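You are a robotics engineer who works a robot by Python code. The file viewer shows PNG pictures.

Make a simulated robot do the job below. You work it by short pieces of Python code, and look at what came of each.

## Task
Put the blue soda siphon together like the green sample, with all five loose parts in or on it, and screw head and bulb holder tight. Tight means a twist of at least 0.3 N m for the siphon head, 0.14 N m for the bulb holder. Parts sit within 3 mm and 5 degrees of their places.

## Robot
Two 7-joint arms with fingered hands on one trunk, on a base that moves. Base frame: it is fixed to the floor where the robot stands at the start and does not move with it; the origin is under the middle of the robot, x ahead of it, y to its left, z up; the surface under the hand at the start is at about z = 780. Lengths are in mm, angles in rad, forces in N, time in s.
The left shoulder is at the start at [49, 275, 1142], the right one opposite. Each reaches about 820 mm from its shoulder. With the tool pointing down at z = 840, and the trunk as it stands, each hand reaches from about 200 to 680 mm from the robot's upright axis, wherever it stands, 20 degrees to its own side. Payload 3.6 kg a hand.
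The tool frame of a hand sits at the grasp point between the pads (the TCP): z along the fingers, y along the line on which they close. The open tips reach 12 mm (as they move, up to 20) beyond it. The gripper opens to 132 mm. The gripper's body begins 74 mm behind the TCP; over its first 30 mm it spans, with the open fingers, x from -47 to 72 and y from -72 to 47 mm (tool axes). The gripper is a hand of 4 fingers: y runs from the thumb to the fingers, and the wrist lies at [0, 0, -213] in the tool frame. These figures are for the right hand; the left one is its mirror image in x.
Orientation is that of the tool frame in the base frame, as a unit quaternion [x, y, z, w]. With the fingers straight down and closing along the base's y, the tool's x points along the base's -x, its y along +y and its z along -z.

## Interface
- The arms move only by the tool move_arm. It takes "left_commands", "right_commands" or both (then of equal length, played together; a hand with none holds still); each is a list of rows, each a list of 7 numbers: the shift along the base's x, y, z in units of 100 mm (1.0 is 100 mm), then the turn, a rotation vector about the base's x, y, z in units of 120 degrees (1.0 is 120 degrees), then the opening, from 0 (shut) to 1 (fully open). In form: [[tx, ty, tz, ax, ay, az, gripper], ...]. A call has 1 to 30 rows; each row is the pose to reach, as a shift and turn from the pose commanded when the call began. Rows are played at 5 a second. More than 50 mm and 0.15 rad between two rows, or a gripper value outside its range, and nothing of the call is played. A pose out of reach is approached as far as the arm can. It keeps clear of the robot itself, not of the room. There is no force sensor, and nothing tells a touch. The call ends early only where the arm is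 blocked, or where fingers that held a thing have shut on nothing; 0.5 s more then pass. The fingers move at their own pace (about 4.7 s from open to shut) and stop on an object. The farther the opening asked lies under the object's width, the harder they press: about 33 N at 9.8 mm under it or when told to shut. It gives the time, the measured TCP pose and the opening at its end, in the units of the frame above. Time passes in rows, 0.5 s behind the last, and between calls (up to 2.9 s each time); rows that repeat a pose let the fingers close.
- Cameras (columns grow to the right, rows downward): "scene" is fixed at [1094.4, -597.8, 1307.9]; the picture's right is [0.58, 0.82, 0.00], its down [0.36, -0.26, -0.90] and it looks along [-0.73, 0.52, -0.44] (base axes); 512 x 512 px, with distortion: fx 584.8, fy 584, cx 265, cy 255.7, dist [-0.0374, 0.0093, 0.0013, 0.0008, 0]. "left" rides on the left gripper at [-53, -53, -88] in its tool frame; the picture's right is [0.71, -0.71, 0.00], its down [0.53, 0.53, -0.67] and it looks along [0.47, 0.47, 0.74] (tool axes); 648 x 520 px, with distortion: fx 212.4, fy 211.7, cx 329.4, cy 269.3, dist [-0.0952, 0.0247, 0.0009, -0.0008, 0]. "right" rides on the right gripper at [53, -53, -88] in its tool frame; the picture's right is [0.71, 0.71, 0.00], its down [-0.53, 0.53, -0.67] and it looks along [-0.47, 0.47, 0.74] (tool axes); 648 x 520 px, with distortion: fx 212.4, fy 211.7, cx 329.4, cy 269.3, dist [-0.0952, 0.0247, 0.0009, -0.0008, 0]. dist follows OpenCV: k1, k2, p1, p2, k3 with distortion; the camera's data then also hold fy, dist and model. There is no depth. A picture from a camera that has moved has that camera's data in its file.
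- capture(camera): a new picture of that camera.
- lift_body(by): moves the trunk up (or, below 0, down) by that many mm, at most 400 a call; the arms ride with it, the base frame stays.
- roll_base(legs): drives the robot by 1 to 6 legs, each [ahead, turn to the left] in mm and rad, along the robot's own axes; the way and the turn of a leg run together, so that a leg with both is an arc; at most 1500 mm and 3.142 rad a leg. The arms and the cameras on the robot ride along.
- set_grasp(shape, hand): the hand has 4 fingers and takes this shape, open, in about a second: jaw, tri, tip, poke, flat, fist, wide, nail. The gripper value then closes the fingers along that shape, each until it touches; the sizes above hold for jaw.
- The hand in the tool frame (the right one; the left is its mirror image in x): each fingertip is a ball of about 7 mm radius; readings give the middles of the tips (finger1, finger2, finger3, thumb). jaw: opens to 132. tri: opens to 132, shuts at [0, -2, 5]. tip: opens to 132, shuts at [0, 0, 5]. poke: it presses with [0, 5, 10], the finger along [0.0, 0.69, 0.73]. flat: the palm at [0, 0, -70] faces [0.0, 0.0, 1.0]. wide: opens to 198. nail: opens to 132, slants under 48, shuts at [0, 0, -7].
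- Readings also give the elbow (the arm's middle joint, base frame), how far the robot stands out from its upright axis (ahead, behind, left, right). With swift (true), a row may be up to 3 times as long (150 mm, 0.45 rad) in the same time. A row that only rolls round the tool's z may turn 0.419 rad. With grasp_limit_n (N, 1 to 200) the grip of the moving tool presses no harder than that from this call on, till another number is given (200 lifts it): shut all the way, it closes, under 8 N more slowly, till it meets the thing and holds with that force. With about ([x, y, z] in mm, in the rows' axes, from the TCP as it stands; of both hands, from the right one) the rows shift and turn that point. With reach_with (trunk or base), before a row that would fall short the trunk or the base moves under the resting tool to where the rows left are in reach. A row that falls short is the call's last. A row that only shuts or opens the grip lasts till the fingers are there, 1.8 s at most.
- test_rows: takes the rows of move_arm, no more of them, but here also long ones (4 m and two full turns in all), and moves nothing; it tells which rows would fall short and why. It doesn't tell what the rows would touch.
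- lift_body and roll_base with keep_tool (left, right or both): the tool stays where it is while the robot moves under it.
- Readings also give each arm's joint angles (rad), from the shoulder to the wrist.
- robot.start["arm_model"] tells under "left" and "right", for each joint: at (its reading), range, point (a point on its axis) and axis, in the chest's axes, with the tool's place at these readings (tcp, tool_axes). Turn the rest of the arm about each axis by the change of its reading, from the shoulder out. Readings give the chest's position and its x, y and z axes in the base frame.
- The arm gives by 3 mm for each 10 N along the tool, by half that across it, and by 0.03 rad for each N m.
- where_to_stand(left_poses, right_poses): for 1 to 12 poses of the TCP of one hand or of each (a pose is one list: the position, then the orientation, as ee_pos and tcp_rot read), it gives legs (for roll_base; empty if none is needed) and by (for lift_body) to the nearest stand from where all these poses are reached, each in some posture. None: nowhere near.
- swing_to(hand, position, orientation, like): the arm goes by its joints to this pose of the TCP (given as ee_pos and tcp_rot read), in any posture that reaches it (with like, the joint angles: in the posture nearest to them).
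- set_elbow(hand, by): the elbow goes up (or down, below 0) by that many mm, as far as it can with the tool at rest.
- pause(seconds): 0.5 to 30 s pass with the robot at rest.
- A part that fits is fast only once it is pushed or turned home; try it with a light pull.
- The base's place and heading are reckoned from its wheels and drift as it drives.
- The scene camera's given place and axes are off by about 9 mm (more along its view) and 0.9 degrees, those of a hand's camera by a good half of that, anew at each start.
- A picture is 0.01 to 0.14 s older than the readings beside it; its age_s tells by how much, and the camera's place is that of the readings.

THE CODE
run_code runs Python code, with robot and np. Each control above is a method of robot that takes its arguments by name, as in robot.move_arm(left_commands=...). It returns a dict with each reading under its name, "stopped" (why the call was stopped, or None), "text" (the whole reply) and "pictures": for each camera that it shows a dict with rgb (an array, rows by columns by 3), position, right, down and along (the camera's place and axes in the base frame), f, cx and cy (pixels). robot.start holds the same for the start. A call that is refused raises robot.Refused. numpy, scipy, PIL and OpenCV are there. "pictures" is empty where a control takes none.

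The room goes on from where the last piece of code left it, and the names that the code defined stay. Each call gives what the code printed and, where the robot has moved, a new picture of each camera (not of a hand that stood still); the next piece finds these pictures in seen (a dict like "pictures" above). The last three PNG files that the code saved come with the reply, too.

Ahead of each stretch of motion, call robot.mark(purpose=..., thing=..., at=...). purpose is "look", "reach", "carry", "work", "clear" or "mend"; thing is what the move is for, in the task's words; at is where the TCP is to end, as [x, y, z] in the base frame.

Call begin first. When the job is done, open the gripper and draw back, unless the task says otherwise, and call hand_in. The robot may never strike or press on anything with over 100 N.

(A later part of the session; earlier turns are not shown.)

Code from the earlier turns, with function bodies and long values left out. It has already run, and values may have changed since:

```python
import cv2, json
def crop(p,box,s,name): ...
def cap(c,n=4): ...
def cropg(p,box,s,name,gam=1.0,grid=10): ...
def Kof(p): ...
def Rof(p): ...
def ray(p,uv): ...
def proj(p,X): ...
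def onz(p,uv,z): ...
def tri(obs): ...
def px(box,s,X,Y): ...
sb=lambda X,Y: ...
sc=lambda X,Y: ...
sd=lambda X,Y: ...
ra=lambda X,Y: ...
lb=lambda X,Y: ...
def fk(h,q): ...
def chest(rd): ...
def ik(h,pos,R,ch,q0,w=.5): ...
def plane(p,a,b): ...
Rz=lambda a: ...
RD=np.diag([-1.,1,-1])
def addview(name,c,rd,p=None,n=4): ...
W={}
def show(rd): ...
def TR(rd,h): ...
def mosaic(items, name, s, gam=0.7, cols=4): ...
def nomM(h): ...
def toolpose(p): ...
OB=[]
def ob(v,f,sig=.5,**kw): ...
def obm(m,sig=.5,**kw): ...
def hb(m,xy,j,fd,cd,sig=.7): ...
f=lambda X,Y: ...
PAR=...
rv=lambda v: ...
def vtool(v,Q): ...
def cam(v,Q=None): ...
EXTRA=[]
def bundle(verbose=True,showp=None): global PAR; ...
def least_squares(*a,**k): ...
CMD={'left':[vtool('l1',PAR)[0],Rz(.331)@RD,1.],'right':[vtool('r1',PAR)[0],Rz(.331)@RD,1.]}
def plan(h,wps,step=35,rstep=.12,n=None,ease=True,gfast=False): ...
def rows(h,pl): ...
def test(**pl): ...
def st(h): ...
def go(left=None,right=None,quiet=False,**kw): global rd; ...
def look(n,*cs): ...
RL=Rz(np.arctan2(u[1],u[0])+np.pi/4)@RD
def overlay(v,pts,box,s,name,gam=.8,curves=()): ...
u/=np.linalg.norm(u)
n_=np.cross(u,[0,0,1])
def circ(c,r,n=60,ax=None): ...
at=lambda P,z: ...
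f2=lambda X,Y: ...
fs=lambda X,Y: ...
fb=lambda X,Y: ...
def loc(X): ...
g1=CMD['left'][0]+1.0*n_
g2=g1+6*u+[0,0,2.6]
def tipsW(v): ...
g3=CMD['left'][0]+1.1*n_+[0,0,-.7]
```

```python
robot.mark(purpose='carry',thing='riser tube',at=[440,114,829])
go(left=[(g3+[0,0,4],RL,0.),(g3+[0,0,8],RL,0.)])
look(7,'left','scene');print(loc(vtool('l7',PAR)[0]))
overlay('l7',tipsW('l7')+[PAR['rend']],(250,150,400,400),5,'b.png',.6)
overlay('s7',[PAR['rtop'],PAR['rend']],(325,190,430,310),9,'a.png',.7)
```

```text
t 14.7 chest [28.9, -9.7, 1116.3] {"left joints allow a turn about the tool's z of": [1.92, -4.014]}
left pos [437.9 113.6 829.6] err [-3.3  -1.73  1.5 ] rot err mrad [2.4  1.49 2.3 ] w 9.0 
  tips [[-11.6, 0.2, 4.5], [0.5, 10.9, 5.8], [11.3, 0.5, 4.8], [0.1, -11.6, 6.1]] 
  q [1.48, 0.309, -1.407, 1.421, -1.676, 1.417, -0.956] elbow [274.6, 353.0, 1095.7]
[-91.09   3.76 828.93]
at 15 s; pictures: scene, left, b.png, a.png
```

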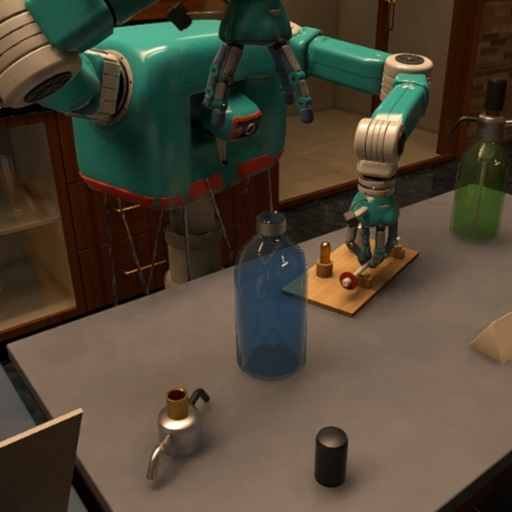

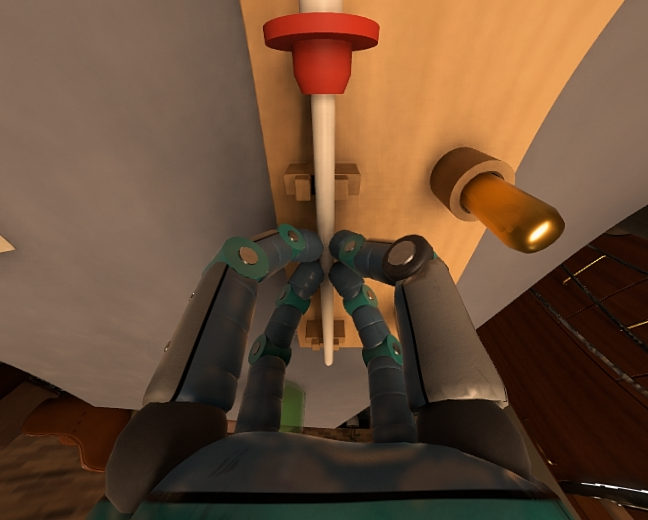

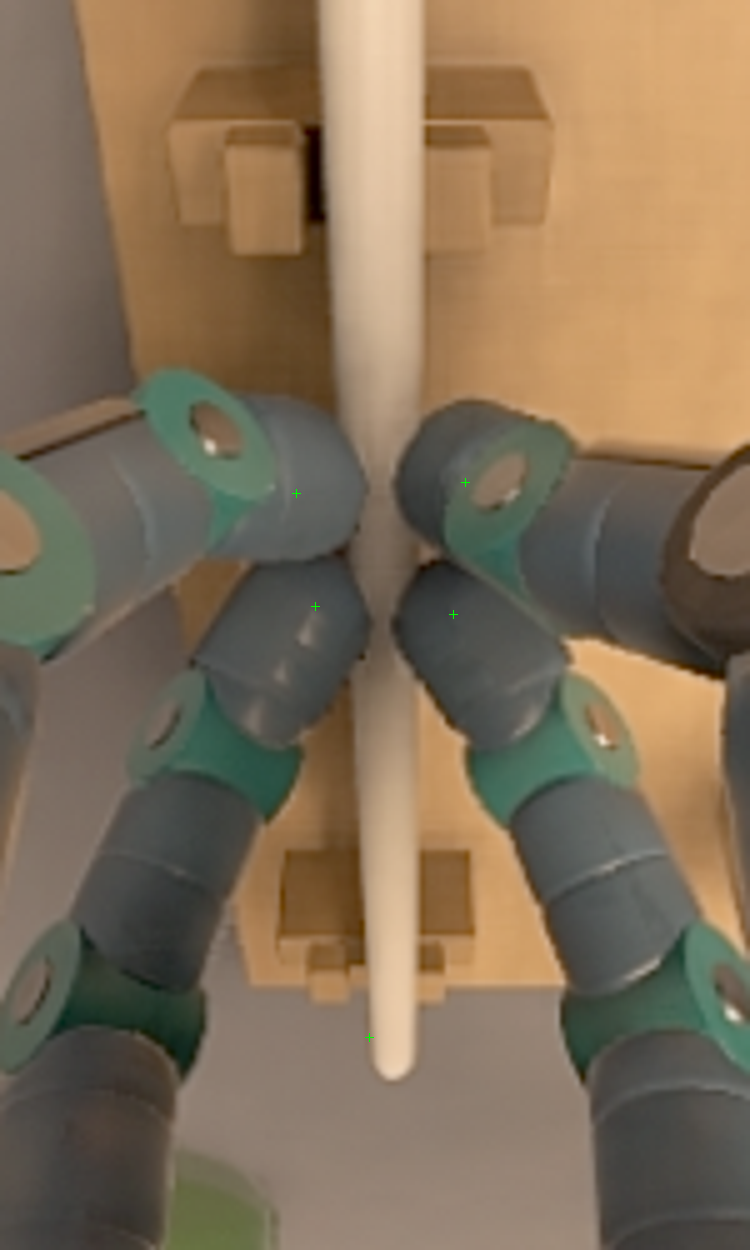

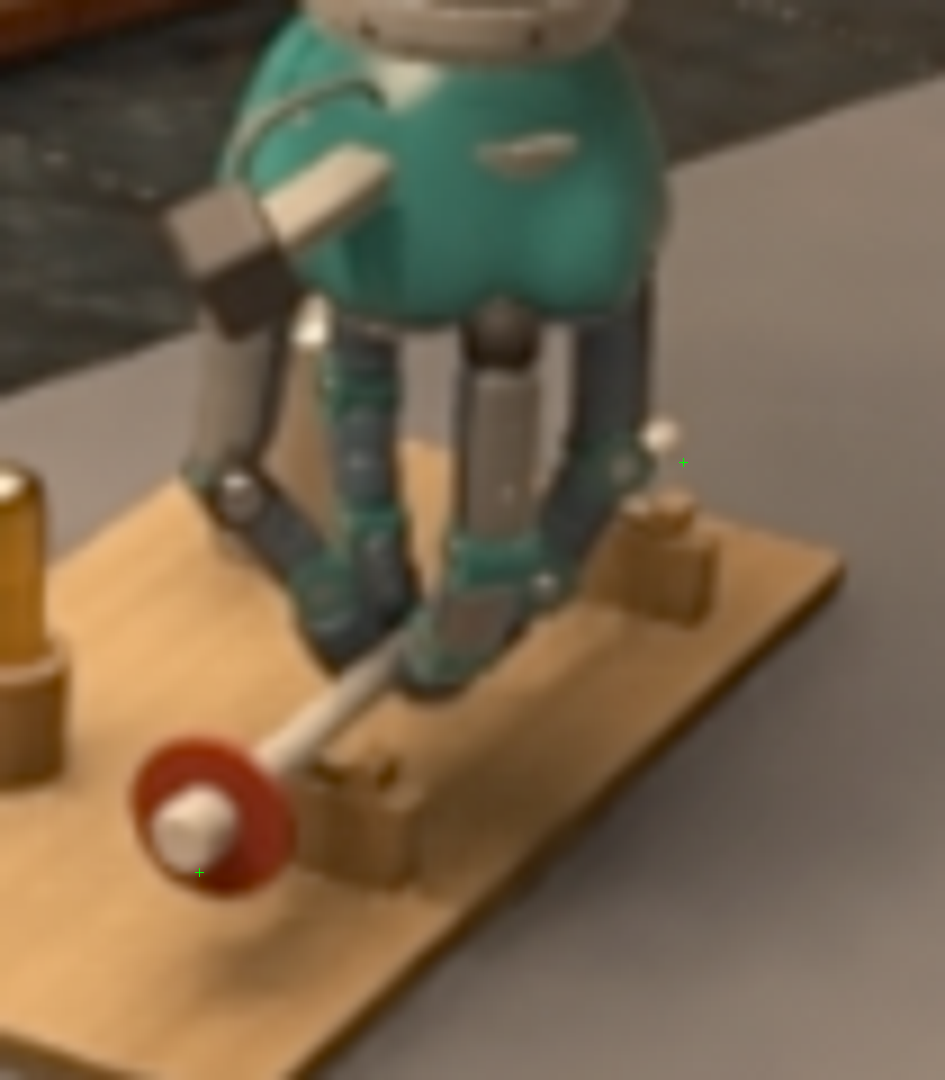

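```python
def redc(p,box=(240,0,420,130)):
    a=p['rgb'][box[1]:box[3],box[0]:box[2]].astype(float);w=np.clip((a[...,0]/(a[...,1]+5)-1.9)/.6,0,1)
    yy,xx=np.mgrid[box[1]:box[3],box[0]:box[2]];return round((w*xx).sum()/w.sum(),2),round((w*yy).sum()/w.sum(),2),round(w.sum())
rd=robot.pause(seconds=2);st('left');look(8,'left','scene')
for v in('l5','l6','l7','l8'):print(v,redc(W[v]))
mosaic([(W[v],305,335,45,45) for v in('l5','l6','l7','l8')]+[(W[v],328,255,45,45) for v in('s0','s4','s7','s8')],'a.png',7)
```

```text
left pos [438.1 113.6 829.4] err [-3.1  -1.73  1.3 ] rot err mrad [2.4  1.49 2.3 ] w 9.6 
  tips [[-11.6, 0.2, 4.5], [-0.5, 11.3, 5.9], [11.3, 0.5, 4.8], [0.1, -11.0, 4.2]] 
  q [1.48, 0.309, -1.407, 1.421, -1.676, 1.417, -0.956] elbow [274.6, 353.0, 1095.7]
l5 (np.float64(323.12), np.float64(46.77), 6270)
l6 (np.float64(323.11), np.float64(46.77), 6270)
l7 (np.float64(321.13), np.float64(46.59), 6270)
l8 (np.float64(321.43), np.float64(46.56), 6292)
at 17 s; pictures: scene, a.png
```

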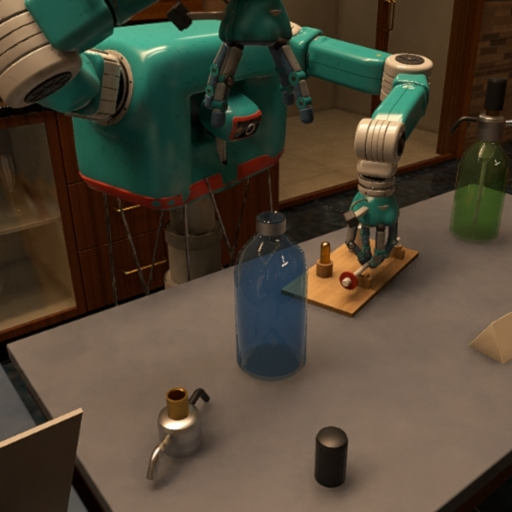

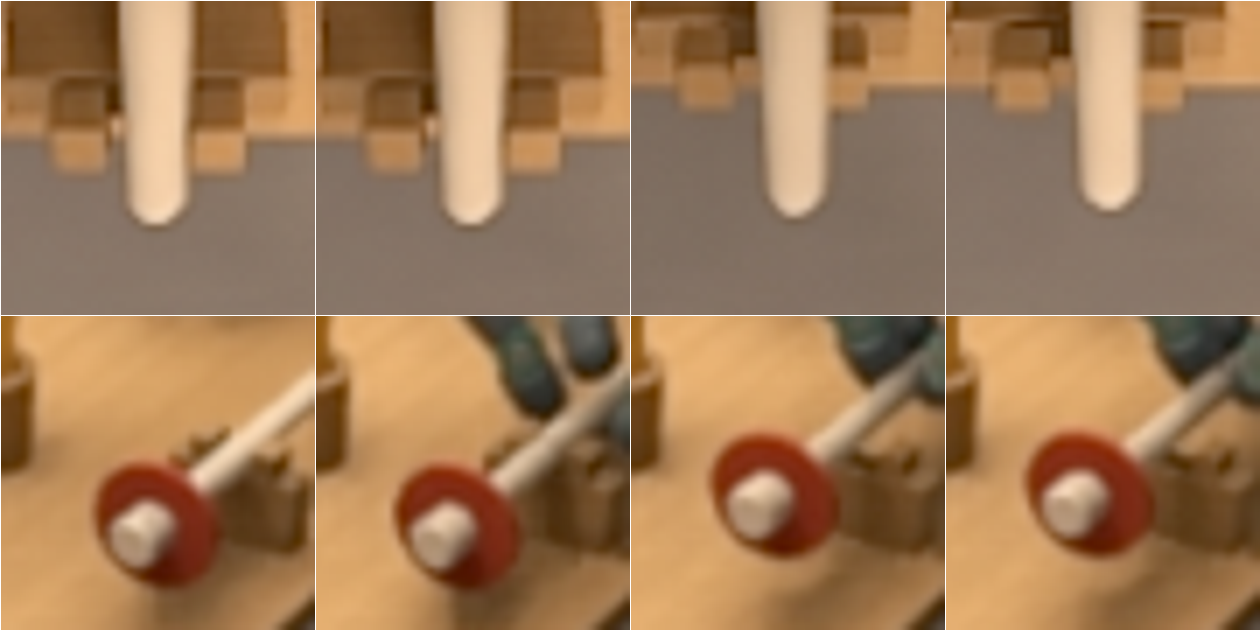

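```python
g4=g3-0.9*n_;g5=at(g4,818.0)
robot.mark(purpose='mend',thing='riser tube',at=[float(x) for x in g5])
go(left=[(g4+[0,0,4],RL,0.),(g4+[0,0,.6],RL,0.)],quiet=True)
go(left=[(g4+[0,0,.6],RL,.15),(g5,RL,.15)]);look(9,'left');print(loc(vtool('l9',PAR)[0]),redc(W['l9']))
mosaic([(W[v],305,335,45,45) for v in('l5','l8','l9')]+[(W[v],303,165,45,45) for v in('l5','l3','l9')],'a.png',7,cols=3)
```

```text
t 18.9 chest [29.1, -9.7, 1116.3] {"left joints allow a turn about the tool's z of": [1.92, -4.014]}
left pos [439.9 115.7 818.6] err [-2.16  0.08  0.6 ] rot err mrad [2.4  1.49 2.3 ] w 19.2 
  tips [[-17.3, 0.3, 4.2], [0.2, 16.8, 5.3], [16.6, -0.1, 4.6], [0.0, -15.4, 4.3]] 
  q [1.464, 0.298, -1.419, 1.401, -1.689, 1.401, -0.965] elbow [277.1, 346.5, 1087.2]
[-91.78   2.55 818.54] (np.float64(324.23), np.float64(47.8), 6704)
at 19 s; pictures: scene, left, a.png
```

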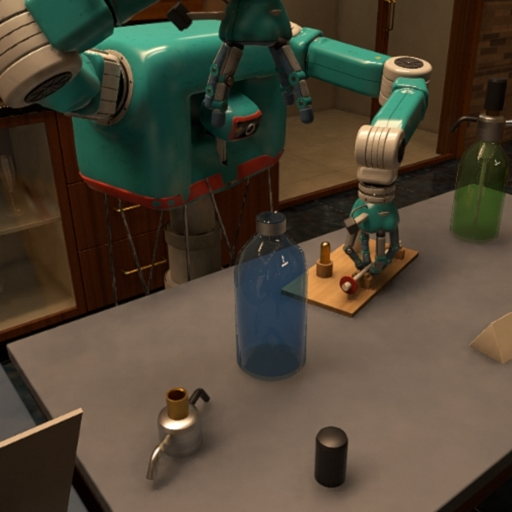

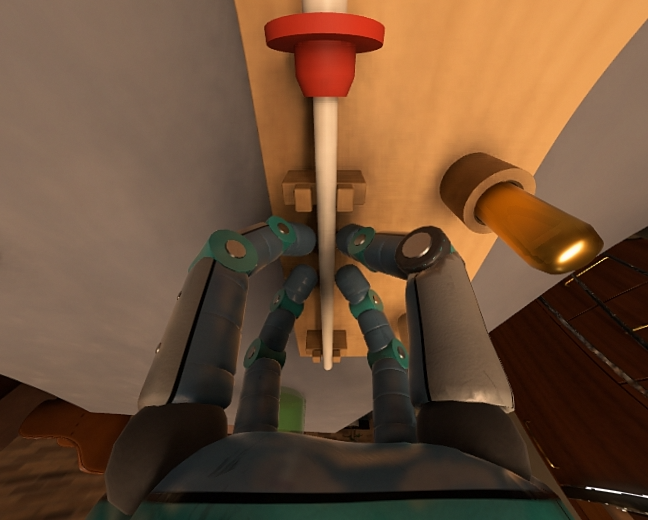

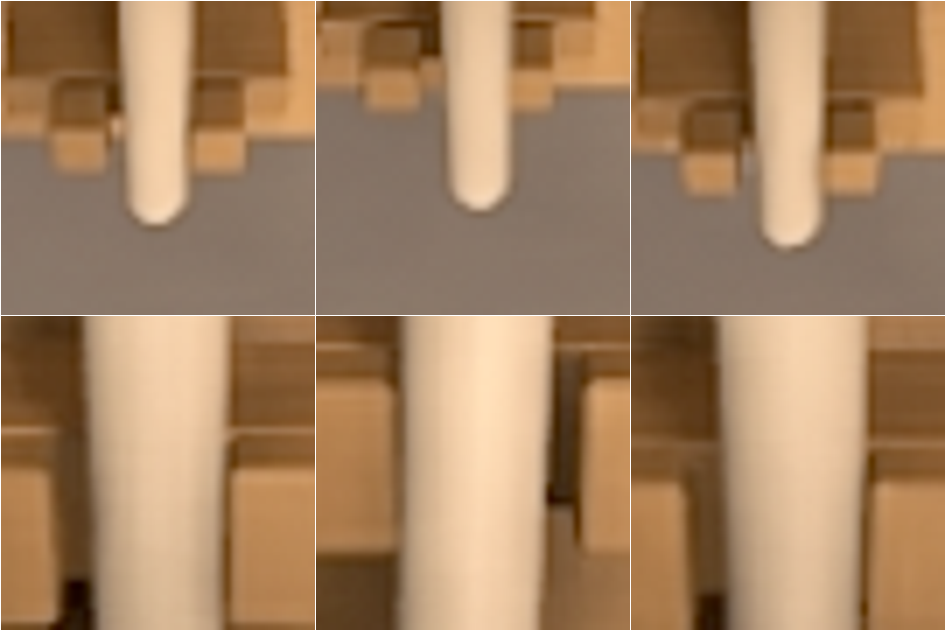

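```python
g6=g5+[0,0,.7];GT=.097
go(left=[(g6,RL,.15),(g6,RL,GT)],quiet=True);look(10,'left');st('left')
robot.mark(purpose='carry',thing='riser tube',at=[442,116,832])
go(left=[(g6+[0,0,z],RL,GT) for z in(2,5,8)],quiet=True);look(11,'left');t11=rd['t']
go(left=[(g6+[0,0,8+z*.6],RL,GT) for z in range(1,9)]);look(12,'left');print(rd['t']-t11)
for v in('l9','l10','l11','l12'):print(v,redc(W[v]))
def tipend(p):
    a=p['rgb'][345:400,318:338].astype(float).mean(2);pr=a.max(1);i=np.argmin(np.diff(pr));w=-np.diff(pr)[i-2:i+3].clip(None,0);return 345+(w*np.arange(i-2,i+3)).sum()/w.sum()
print([round(tipend(W[v]),2) for v in('l5','l7','l8','l9','l10','l11','l12')])
```

```text
left pos [440.8 115.1 819.1] err [-1.26 -0.52  0.4 ] rot err mrad [2.4  1.49 2.3 ] w 15.9 
  tips [[-11.2, -0.6, 4.3], [0.4, 11.5, 4.5], [12.6, -0.3, 3.8], [0.1, -13.8, 3.7]] 
  q [1.466, 0.3, -1.417, 1.403, -1.688, 1.403, -0.965] elbow [277.3, 348.4, 1087.8]
t 23.2 chest [29.1, -9.7, 1116.3] {"left joints allow a turn about the tool's z of": [1.92, -4.014]}
left pos [441.8 115.7 831.8] err [-0.26  0.08  0.3 ] rot err mrad [2.4  1.49 2.3 ] w 15.4 
  tips [[-11.2, -0.6, 4.3], [-0.1, 12.0, 3.5], [12.6, -0.3, 3.8], [0.3, -12.5, 3.6]] 
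  q [1.485, 0.309, -1.405, 1.414, -1.67, 1.419, -0.963] elbow [273.7, 348.9, 1095.0]
2.099999999999998
l9 (np.float64(324.23), np.float64(47.8), 6704)
l10 (np.float64(323.24), np.float64(44.09), 6709)
l11 (np.float64(322.43), np.float64(44.67), 6510)
l12 (np.float64(323.01), np.float64(44.72), 6459)
[np.float64(365.83), np.float64(364.7), np.float64(363.71), np.float64(369.09), np.float64(367.42), np.float64(368.04), np.float64(369.88)]
at 23 s; pictures: scene, left
```

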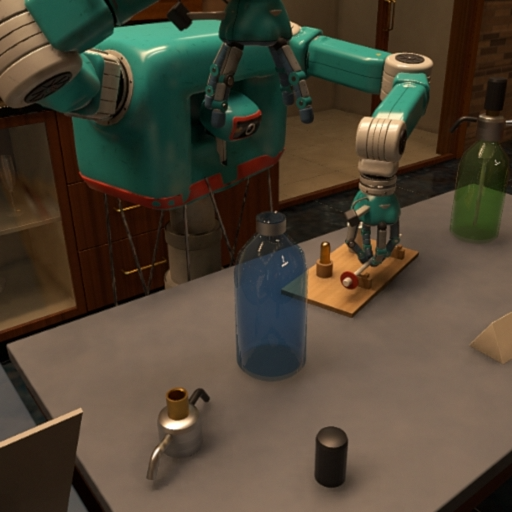

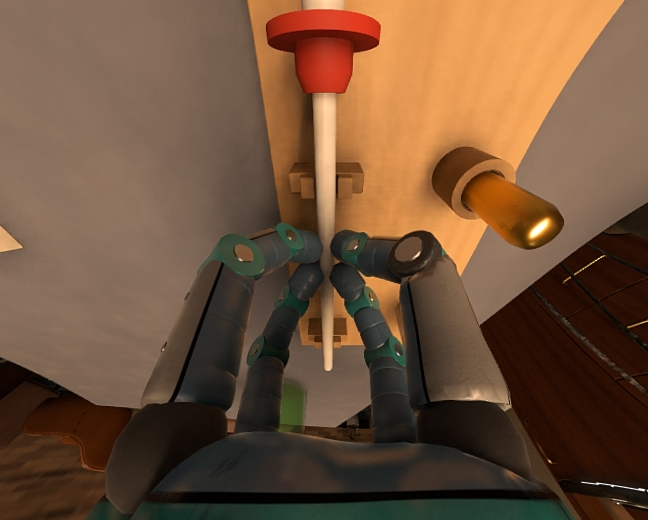

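```python
def toolcam(v):
    p=W[v];e=PAR[p['cam']];m,M=nomM(p['cam']);R=M@rv(e[3:]);q=dict(p);q.update(position=m+e[:3],right=R[:,0],down=R[:,1],along=R[:,2]);return q
def riserpose(v):
    p=W[v];a=p['rgb'][0:130,240:420].astype(float)
    m=(a[...,0]/(a[...,1]+5)>2.2);wd=m.sum(1);rows_=np.where(wd>=wd.max()-2)[0];y0=rows_.mean()
    Ls=[];Rs=[]
    for y in range(int(round(y0))-2,int(round(y0))+3):
        xs=np.where(m[y])[0];g=a[y,:,0]-2.2*a[y,:,1]
        i=xs[0];seg=g[i-4:i+4];w=(seg-g[i-6:i-3].mean())/(g[i+2:i+5].mean()-g[i-6:i-3].mean());Ls.append(i+3.5-w.sum())
        i=xs[-1];seg=g[i-3:i+5];w=(seg-g[i+4:i+7].mean())/(g[i-4:i-1].mean()-g[i+4:i+7].mean());Rs.append(i-3.5+w.sum())
    c=toolcam(v);o,d1=ray(c,(240+np.mean(Ls),y0));_,d2=ray(c,(240+np.mean(Rs),y0))
    d=(d1+d2);d/=np.linalg.norm(d);F=o+d*16.5/np.sin(np.arccos(d1@d2)/2)
    y=tipend(p);g=p['rgb'][int(y)-5,312:345].astype(float).mean(1);w=(g-(g.max()+np.median(g))/2).clip(0);x=312+(w*np.arange(33)).sum()/w.sum()
    _,de=ray(c,(x,y-3.6));b=de@(o-F);E=o+de*(-b+np.sqrt(b*b-((o-F)@(o-F)-209**2)))
    dg=np.array([1,1,0])/2**.5;lat=np.array([1,-1,0])/2**.5;M=np.array([dg,lat,[0,0,1]])
    F_,E_=M@F,M@E;G=F_+(E_-F_)*(-F_[0])/(E_[0]-F_[0]);print(v,'flange',F_,'end',E_,'grip',G);return F,E
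for v in('l4','l5','l7','l8','l9','l10','l11','l12'):riserpose(v)
mosaic([(W[v],270,215,110,100) for v in('l8','l9','l10','l12')],'a.png',6,.5,cols=2)
```

```text
l4 flange [-83.54   1.79   8.29] end [125.45  -0.03   8.48] grip [0.   1.06 8.37]
l5 flange [-83.93  -0.03   8.3 ] end [125.07  -0.02   8.29] grip [ 0.   -0.02  8.29]
l7 flange [-83.99  -0.65   8.03] end [125.     1.13   9.36] grip [0.   0.07 8.57]
l8 flange [-84.01  -0.54   7.62] end [124.96   0.91  10.31] grip [-0.    0.04  8.71]
l9 flange [-83.47   0.35   4.99] end [125.53   0.57   5.36] grip [0.   0.44 5.14]
l10 flange [-84.36   0.06   6.83] end [124.64   0.79   6.57] grip [0.   0.35 6.73]
l11 flange [-84.51  -0.23   8.26] end [124.47   1.14   5.89] grip [-0.    0.32  7.3 ]
l12 flange [-84.09  -0.08   9.2 ] end [124.85   0.81   4.31] grip [0.   0.28 7.24]
at 23 s; pictures: a.png
```

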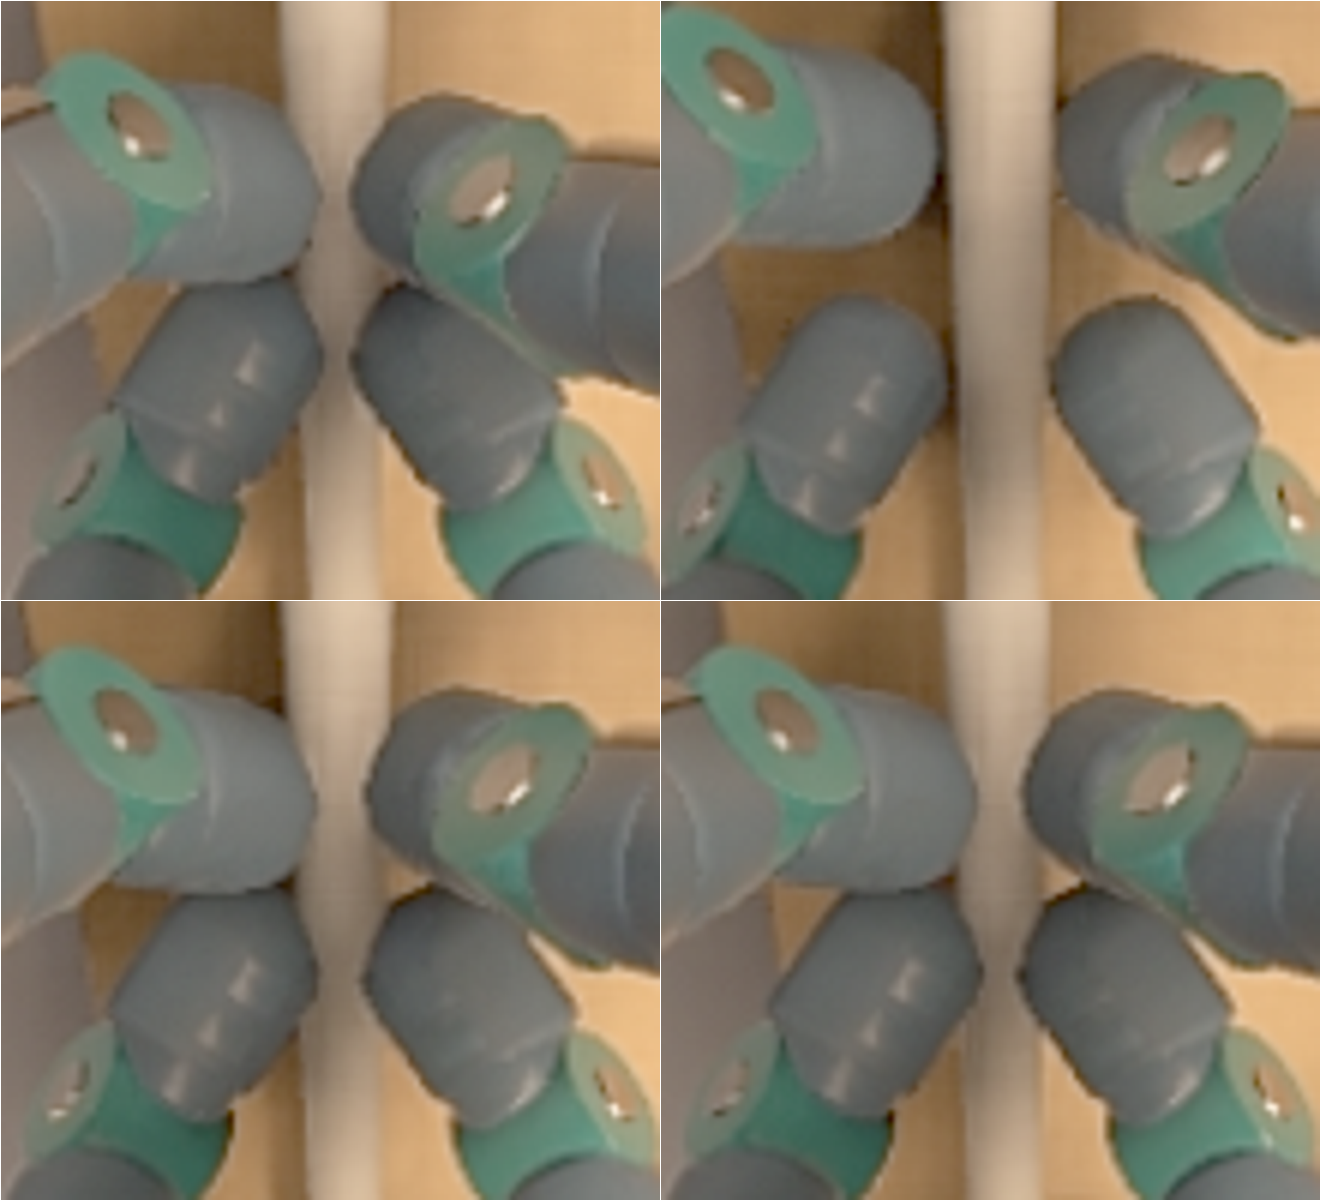

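```python
def Rh(an,dn=0.):
    zt=np.array([np.cos(an)*np.cos(dn),np.sin(an)*np.cos(dn),-np.sin(dn)]);ot=np.cross(zt,[0,0,-1.]);ot/=np.linalg.norm(ot);dg=np.cross(ot,zt)
    return np.array([(dg-ot)/2**.5,(dg+ot)/2**.5,zt]).T
SM=onz(cam('s0'),(473.5,231.5),783);print('sample',SM)
sl=PAR['sleeve']
pl=plan('left',[([450,120,900],None,None,24),([545,190,1240],Rh(-.62),None)],step=32,rstep=.135)
pr=plan('right',[([385,60,985],Rz(1.55)@RD,.5),([sl[0],sl[1],885],Rz(2.2)@RD,.38)],step=30,rstep=.135)
pr=[(CMD['right'][0],CMD['right'][1],1.)]*9+pr
print(len(pl),len(pr));N=len(pr);pl=pl+[pl[-1]]*(N-len(pl));test(left=pl,right=pr)
ql,qr=np.array(rd['left_joint angles']),np.array(rd['right_joint angles'])
def seg(pts,t): return np.vstack([np.linspace(pts[1],pts[3],12),np.linspace(pts[3],pts[5],12),np.linspace(pts[5],t,10)])
from scipy.spatial.distance import cdist
for i in range(0,N,2):
    ql,e1,a=ik('left',pl[i][0],pl[i][1],chest(rd),ql);qr,e2,b=ik('right',pr[i][0],pr[i][1],chest(rd),qr)
    A,B=seg(a,pl[i][0]),seg(b,pr[i][0]);tube=pl[i][0]+np.outer(np.linspace(-95,125,9),pl[i][1]@[.707,.707,0])
    print(i,'arms',cdist(A,B).min().round(),'tube',cdist(tube,B).min().round(),'sample',cdist(A,np.linspace(at(SM,800),at(SM,1125),12)).min().round(),a[3].round(),ql)
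```

```text
sample [419.43 452.28 783.  ]
19 27
every row is in reach
left fingertips at the last pose, as now bent (base frame): [[552.0, 194.0, 1250.0], [552.0, 194.0, 1233.0], [542.0, 180.0, 1233.0], [542.0, 180.0, 1250.0]]
right fingertips at the last pose, as now bent (base frame): [[386.0, 115.0, 882.0], [285.0, 131.0, 882.0], [301.0, 232.0, 882.0], [402.0, 216.0, 882.0]]
0 arms 298.0 tube 360.0 sample 177.0 [ 276.  349. 1094.] [ 1.49  0.31 -1.4   1.4  -1.66  1.42 -0.98]
2 arms 291.0 tube 337.0 sample 175.0 [ 277.  351. 1110.] [ 1.53  0.33 -1.37  1.41 -1.62  1.46 -0.98]
4 arms 298.0 tube 298.0 sample 170.0 [ 274.  365. 1133.] [ 1.58  0.39 -1.3   1.46 -1.58  1.48 -0.97]
6 arms 328.0 tube 258.0 sample 160.0 [ 254.  412. 1139.] [ 1.54  0.55 -1.18  1.64 -1.61  1.35 -0.87]
8 arms 326.0 tube 240.0 sample 158.0 [ 231.  448. 1138.] [ 1.49  0.68 -1.06  1.76 -1.65  1.22 -0.8 ]
10 arms 300.0 tube 235.0 sample 160.0 [ 210.  475. 1133.] [ 1.43  0.77 -0.95  1.84 -1.7   1.07 -0.73]
12 arms 264.0 tube 228.0 sample 160.0 [ 194.  491. 1123.] [ 1.36  0.82 -0.84  1.88 -1.77  0.91 -0.65]
14 arms 243.0 tube 227.0 sample 157.0 [ 187.  497. 1109.] [ 1.3   0.83 -0.73  1.88 -1.89  0.76 -0.55]
16 arms 232.0 tube 231.0 sample 151.0 [ 191.  490. 1093.] [ 1.26  0.78 -0.63  1.84 -2.04  0.65 -0.43]
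18 arms 216.0 tube 217.0 sample 148.0 [ 196.  485. 1087.] [ 1.24  0.75 -0.59  1.82 -2.11  0.62 -0.39]
20 arms 197.0 tube 202.0 sample 148.0 [ 196.  485. 1087.] [ 1.24  0.75 -0.59  1.82 -2.11  0.62 -0.39]
22 arms 188.0 tube 196.0 sample 148.0 [ 196.  485. 1087.] [ 1.24  0.75 -0.59  1.82 -2.11  0.62 -0.39]
24 arms 190.0 tube 197.0 sample 148.0 [ 196.  485. 1087.] [ 1.24  0.75 -0.59  1.82 -2.11  0.62 -0.39]
26 arms 193.0 tube 199.0 sample 148.0 [ 196.  485. 1087.] [ 1.24  0.75 -0.59  1.82 -2.11  0.62 -0.39]
at 23 s; pictures: scene
```

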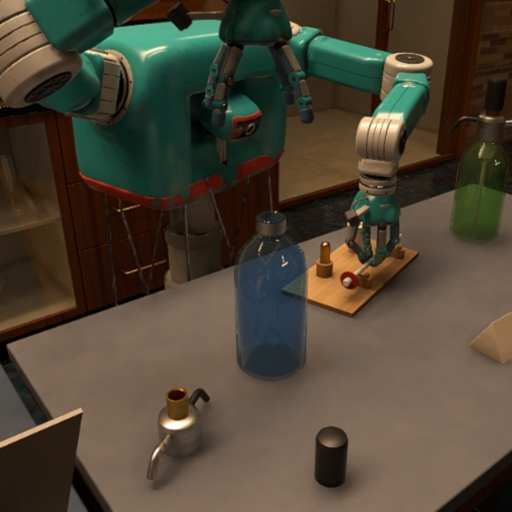

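```python
pl=plan('left',[([450,118,900],None,None,24),([548,172,1265],Rh(-.55),None)],step=32,rstep=.135)
robot.mark(purpose='carry',thing='riser tube',at=[548,172,1265])
go(left=pl[:9],quiet=True)
robot.mark(purpose='reach',thing='white neck sleeve',at=[343,173,839])
go(left=pl[9:],right=pr[9:]);look(13,'left','right','scene')
fa=overlay('r13',[PAR[k] for k in('bA','bB','bC','bD','sleeve','bulb')],(170,0,490,400),3.5,'a.png',curves=[circ(sl,17.5),circ(sl,9.5)])
riserpose('l13');
```

```text
t 30.3 chest [29.1, -9.6, 1115.9] {"left joints allow a turn about the tool's z of": [3.84, -3.316], "right joints allow a turn about the tool's z of": [1.745, -4.189]}
left pos [ 546.3  171.  1265.8] err [-1.7 -1.   0.8] rot err mrad [ 2.41 -3.46  1.03] w 14.5 
  tips [[-10.8, 0.4, 4.7], [-0.9, 10.7, 4.0], [12.6, -0.3, 3.8], [0.3, -12.5, 3.6]] 
  q [1.349, 0.726, -0.637, 1.841, -2.293, 0.712, -0.162] elbow [211.4, 473.3, 1113.8]
right pos [343.7 173.4 884.6] err [ 0.29 -0.08 -0.4 ] rot err mrad [-4.47  0.03 -5.38] w 49.9 
  tips [[32.8, -0.3, 5.1], [-0.3, 32.0, 4.6], [-31.9, -0.1, 5.3], [-0.3, -32.2, 4.8]] 
  q [1.613, 0.208, -1.36, 1.545, -1.597, 1.487, 1.354] elbow [428.9, -103.0, 1127.7]
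l13 flange [-83.64   0.66   7.14] end [124.93  -6.56  -4.19] grip [ 0.   -2.24  2.6 ]
at 30 s; pictures: scene, right, left, a.png
```

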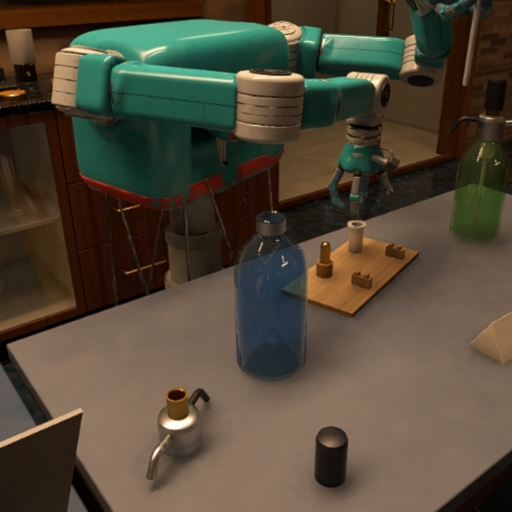

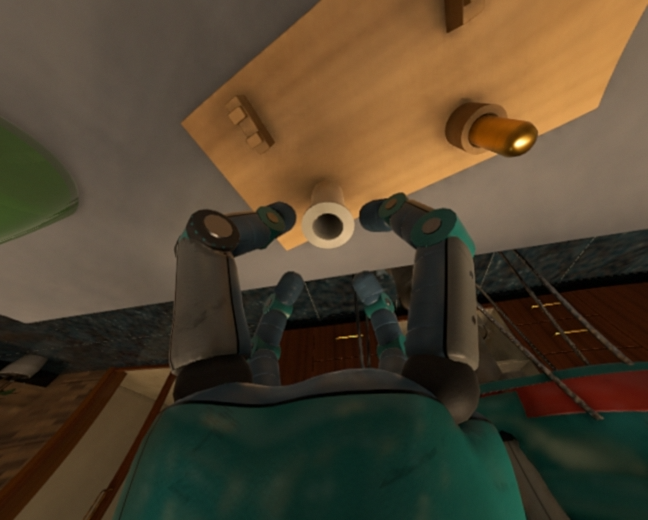

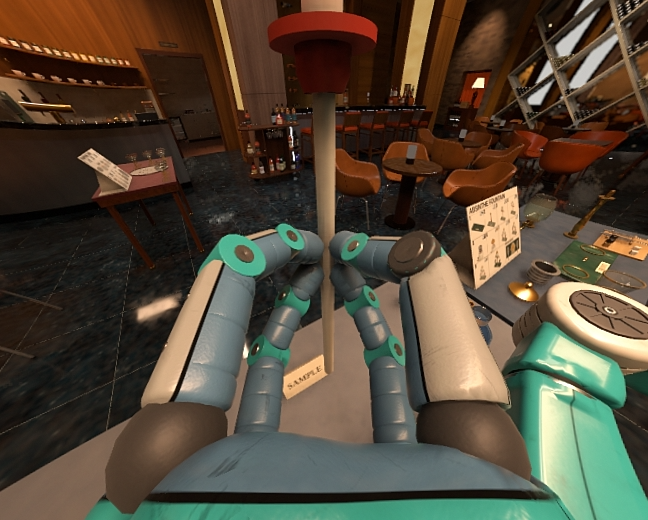

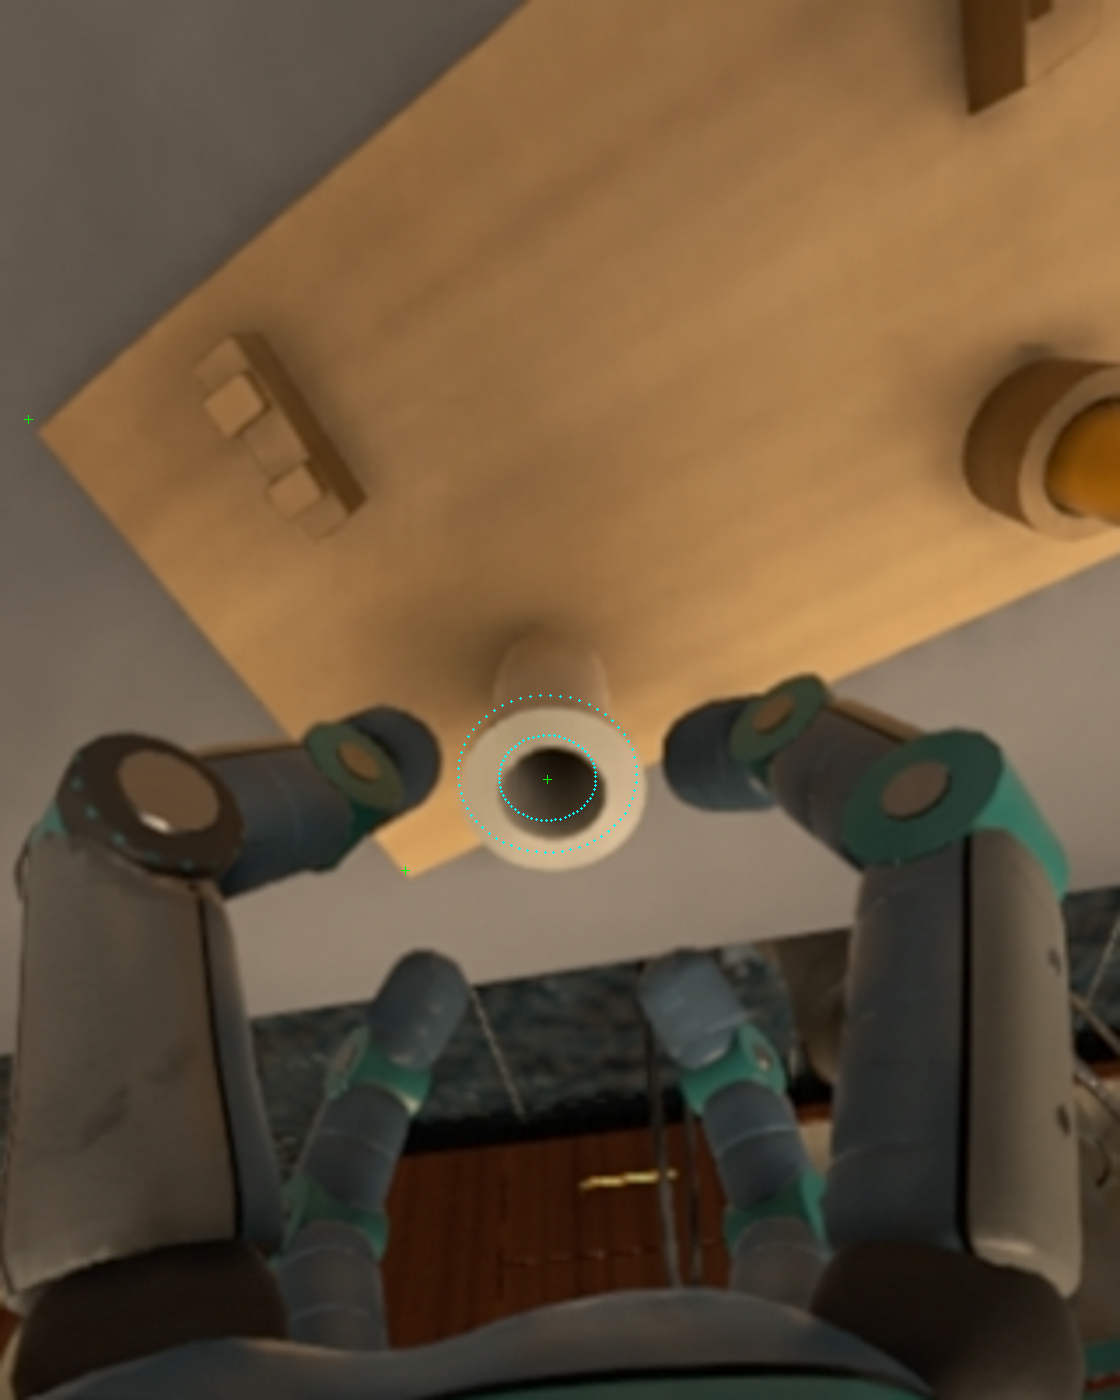

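```python
ob('r13',fa,.5,bC=(39,432),bD=(410,880),sleeve=(554,794))
m=mosaic([(W['r13'],578,86,40,40),(W['r13'],497,117,40,40),(W['r13'],285,-10,40,40),(W['r13'],5,300,40,40),(W['l13'],308,345,40,40),(W['s13'],450,55,40,40),(W['s13'],322,175,40,40),(W['s13'],358,175,40,40)],'a.png',8,.6)
overlay('r13',[vtool('r13',PAR)[0]+vtool('r13',PAR)[1]@np.array(x) for x in([32,0,5],[-32,0,5],[0,32,5],[0,-32,5])],(250,170,410,330),6,'b.png',.55);
```

```text
at 30 s; pictures: a.png, b.png
```

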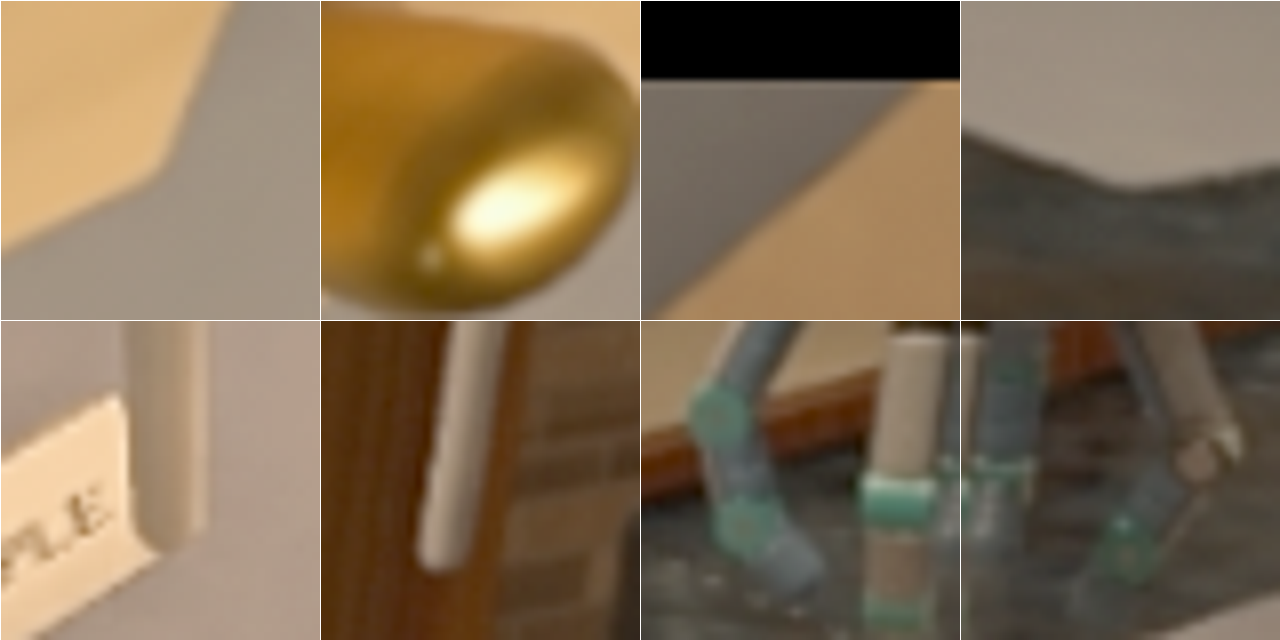

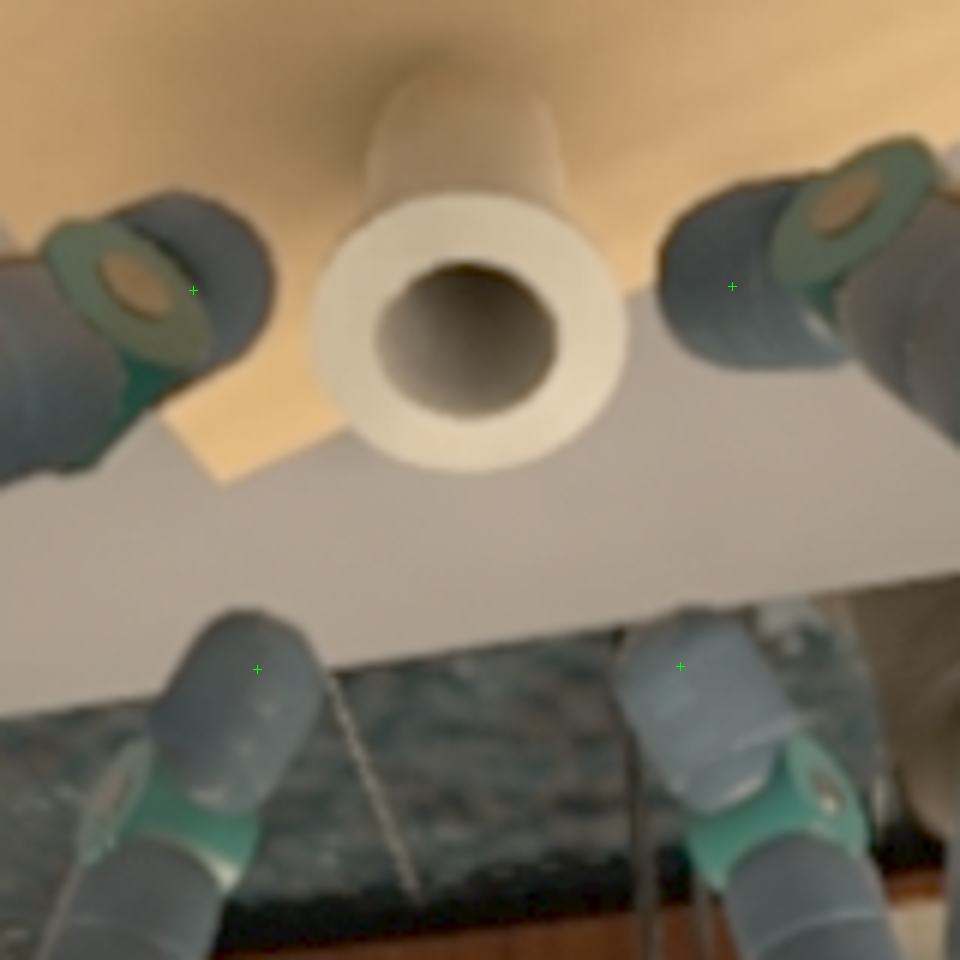

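```python
obm(m,.6,bB=(162,178),tNL=(1115,191));obm(m,1.2,bulb=(495,172))
fb=lambda X,Y:px((250,170),6,X,Y)
OB[:]=[o for o in OB if not(o[0]=='r13' and o[1]=='sleeve')]
def und(v,uvs): 
    p=W[v];x=cv2.undistortPointsIter(np.array(uvs,float)[:,None],Kof(p),np.array(p['dist']),None,None,(3,100,1e-9))[:,0];return np.c_[x,np.ones(len(x))]
def circobs(v,uvs,cfun,sig=.3):
    D=und(v,uvs)
    def fn(Q,C):
        c=C[v] if v in C else cam(v,Q);ce,r=cfun(Q);d=D@np.array([c['right'],c['down'],c['along']]);X=c['position']+d*((ce[2]-c['position'][2])/d[:,2])[:,None]
        return (np.linalg.norm((X-ce)[:,:2],axis=1)-r)/sig
    EXTRA.append(fn);return fn
PAR['slr']=np.array([17.5,9.7])
circobs('r13',[fb(*q) for q in[(314,330),(629,325),(470,192),(470,473)]],lambda Q:(Q['sleeve'],Q['slr'][0]))
circobs('r13',[fb(*q) for q in[(376,340),(560,338),(468,259),(468,420)]],lambda Q:(Q['sleeve'],Q['slr'][1]))
f=lambda X,Y:px((260,0),5.5,X,Y)
circobs('l1',[f(*q) for q in[(396,1013),(525,1013),(461,950),(459,1077)]],lambda Q:(Q['sleeve'],Q['slr'][0]),.6)
f=lambda X,Y:px((370,100),6,X,Y)
circobs('l2',[f(*q) for q in[(128,1238),(215,1303),(275,1145),(320,1268)]],lambda Q:(Q['sleeve'],Q['slr'][0]),.5)
# fingertip balls as the right camera sees them
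def tipobs(v,X,uv,sig=1.):
    def fn(Q,C):
        t,R=vtool(v,Q);return (proj(C[v],t+R@np.array(X))[0]-uv)/sig
    EXTRA.append(fn)
for X,xy in[([0,-31.9,5],(193,278)),([31.9,0,5],(738,273)),([-31.9,0,5],(254,673)),([0,31.9,5],(684,670))]: tipobs('r13',X,fb(*xy),1.2)
bundle(showp=['scene','left','right','zz','sleeve','slr','bulb','neck','sock','holder','v_r13','v_l2','drift'])
```

```text
cost 157.763000560774 dof 185
 res l0 rtop [-0.6   1.01]
 res l0 tNL [1.46 0.64]
 res r0 rtop [-1.16 -0.41]
scene [-10.24  18.61 -14.83   0.59   7.26  11.91] +- [2.06 1.5  1.51 1.8  1.7  1.45]
left [5.09 3.54 7.45 6.47 6.35 2.54] +- [0.28 0.29 0.45 1.66 1.75 1.38]
right [ 0.13  1.37 -3.59 -2.54  0.78  7.65] +- [0.29 0.26 0.47 1.38 1.33 1.56]
drift [-0.7  -0.98  2.15] +- [0.73 1.04 1.72]
zz [779.25 787.63] +- [1.   0.75]
sock [ 590.   -351.59  851.83] +- [0.94 0.84 1.06]
holder [ 734.38 -241.16  834.6 ] +- [1.88 1.81 2.19]
bulb [380.61  58.47 847.12] +- [0.51 0.48 0.79]
sleeve [341.71 173.14 846.47] +- [0.55 0.48 0.78]
neck [ 524.9  -168.38 1006.39] +- [0.79 0.77 0.82]
v_l2 [-1.16 -0.49 -0.01 -0.48  0.72  0.35] +- [0.4  0.41 0.45 1.16 1.14 1.09]
slr [18.34 10.63] +- [0.15 0.16]
v_r13 [ 1.18  0.48 -0.5  -0.12 -0.73 -0.44] +- [0.45 0.45 0.44 1.12 1.18 1.07]
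at 30 s; pictures: none, as the robot has not moved
```

```python
sl=PAR['sleeve'];tv=vtool('r13',PAR)[0];print(tv)
off=CMD['right'][0]-tv
gs=at(sl,839.3)+off*.8;print(gs)
go(right=plan('right',[(gs+[0,0,22],None,.36),(gs,None,.34)],step=13),quiet=True);look(14,'right');st('right')
overlay('r14',[],(250,190,410,350),5,'a.png',.6,curves=[circ(sl,18.3),circ(sl,10.6)])
go(right=[(gs,CMD['right'][1],.16)]*2,grasp_limit_n=4);look(15,'right')
overlay('r15',[],(250,190,410,350),5,'b.png',.6,curves=[circ(sl,18.3),circ(sl,10.6)]);
```

```text
[343.62 173.33 883.68]
[341.54 173.26 840.36]
right pos [341.5 172.2 841.9] err [-0.04 -1.06  1.54] rot err mrad [-5.38 -1.75 -5.38] w 44.2 
  tips [[28.8, -0.3, 5.2], [-0.1, 28.4, 5.0], [-29.5, 0.4, 5.2], [0.0, -28.8, 5.4]] 
  q [1.55, 0.176, -1.424, 1.517, -1.66, 1.428, 1.351] elbow [424.4, -102.7, 1101.8]
t 33.3 chest [29.1, -9.6, 1115.9] {"right joints allow a turn about the tool's z of": [1.92, -4.363]}
right pos [341.4 172.  841.9] err [-0.14 -1.26  1.54] rot err mrad [-5.38 -1.75 -5.38] w 27.3 
  tips [[18.1, -0.1, 4.0], [-0.4, 17.4, 5.4], [-18.9, -0.3, 3.9], [0.1, -18.3, 5.5]] 
  q [1.55, 0.176, -1.424, 1.518, -1.66, 1.428, 1.351] elbow [424.4, -102.7, 1101.8]
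at 33 s; pictures: scene, right, a.png, b.png
```

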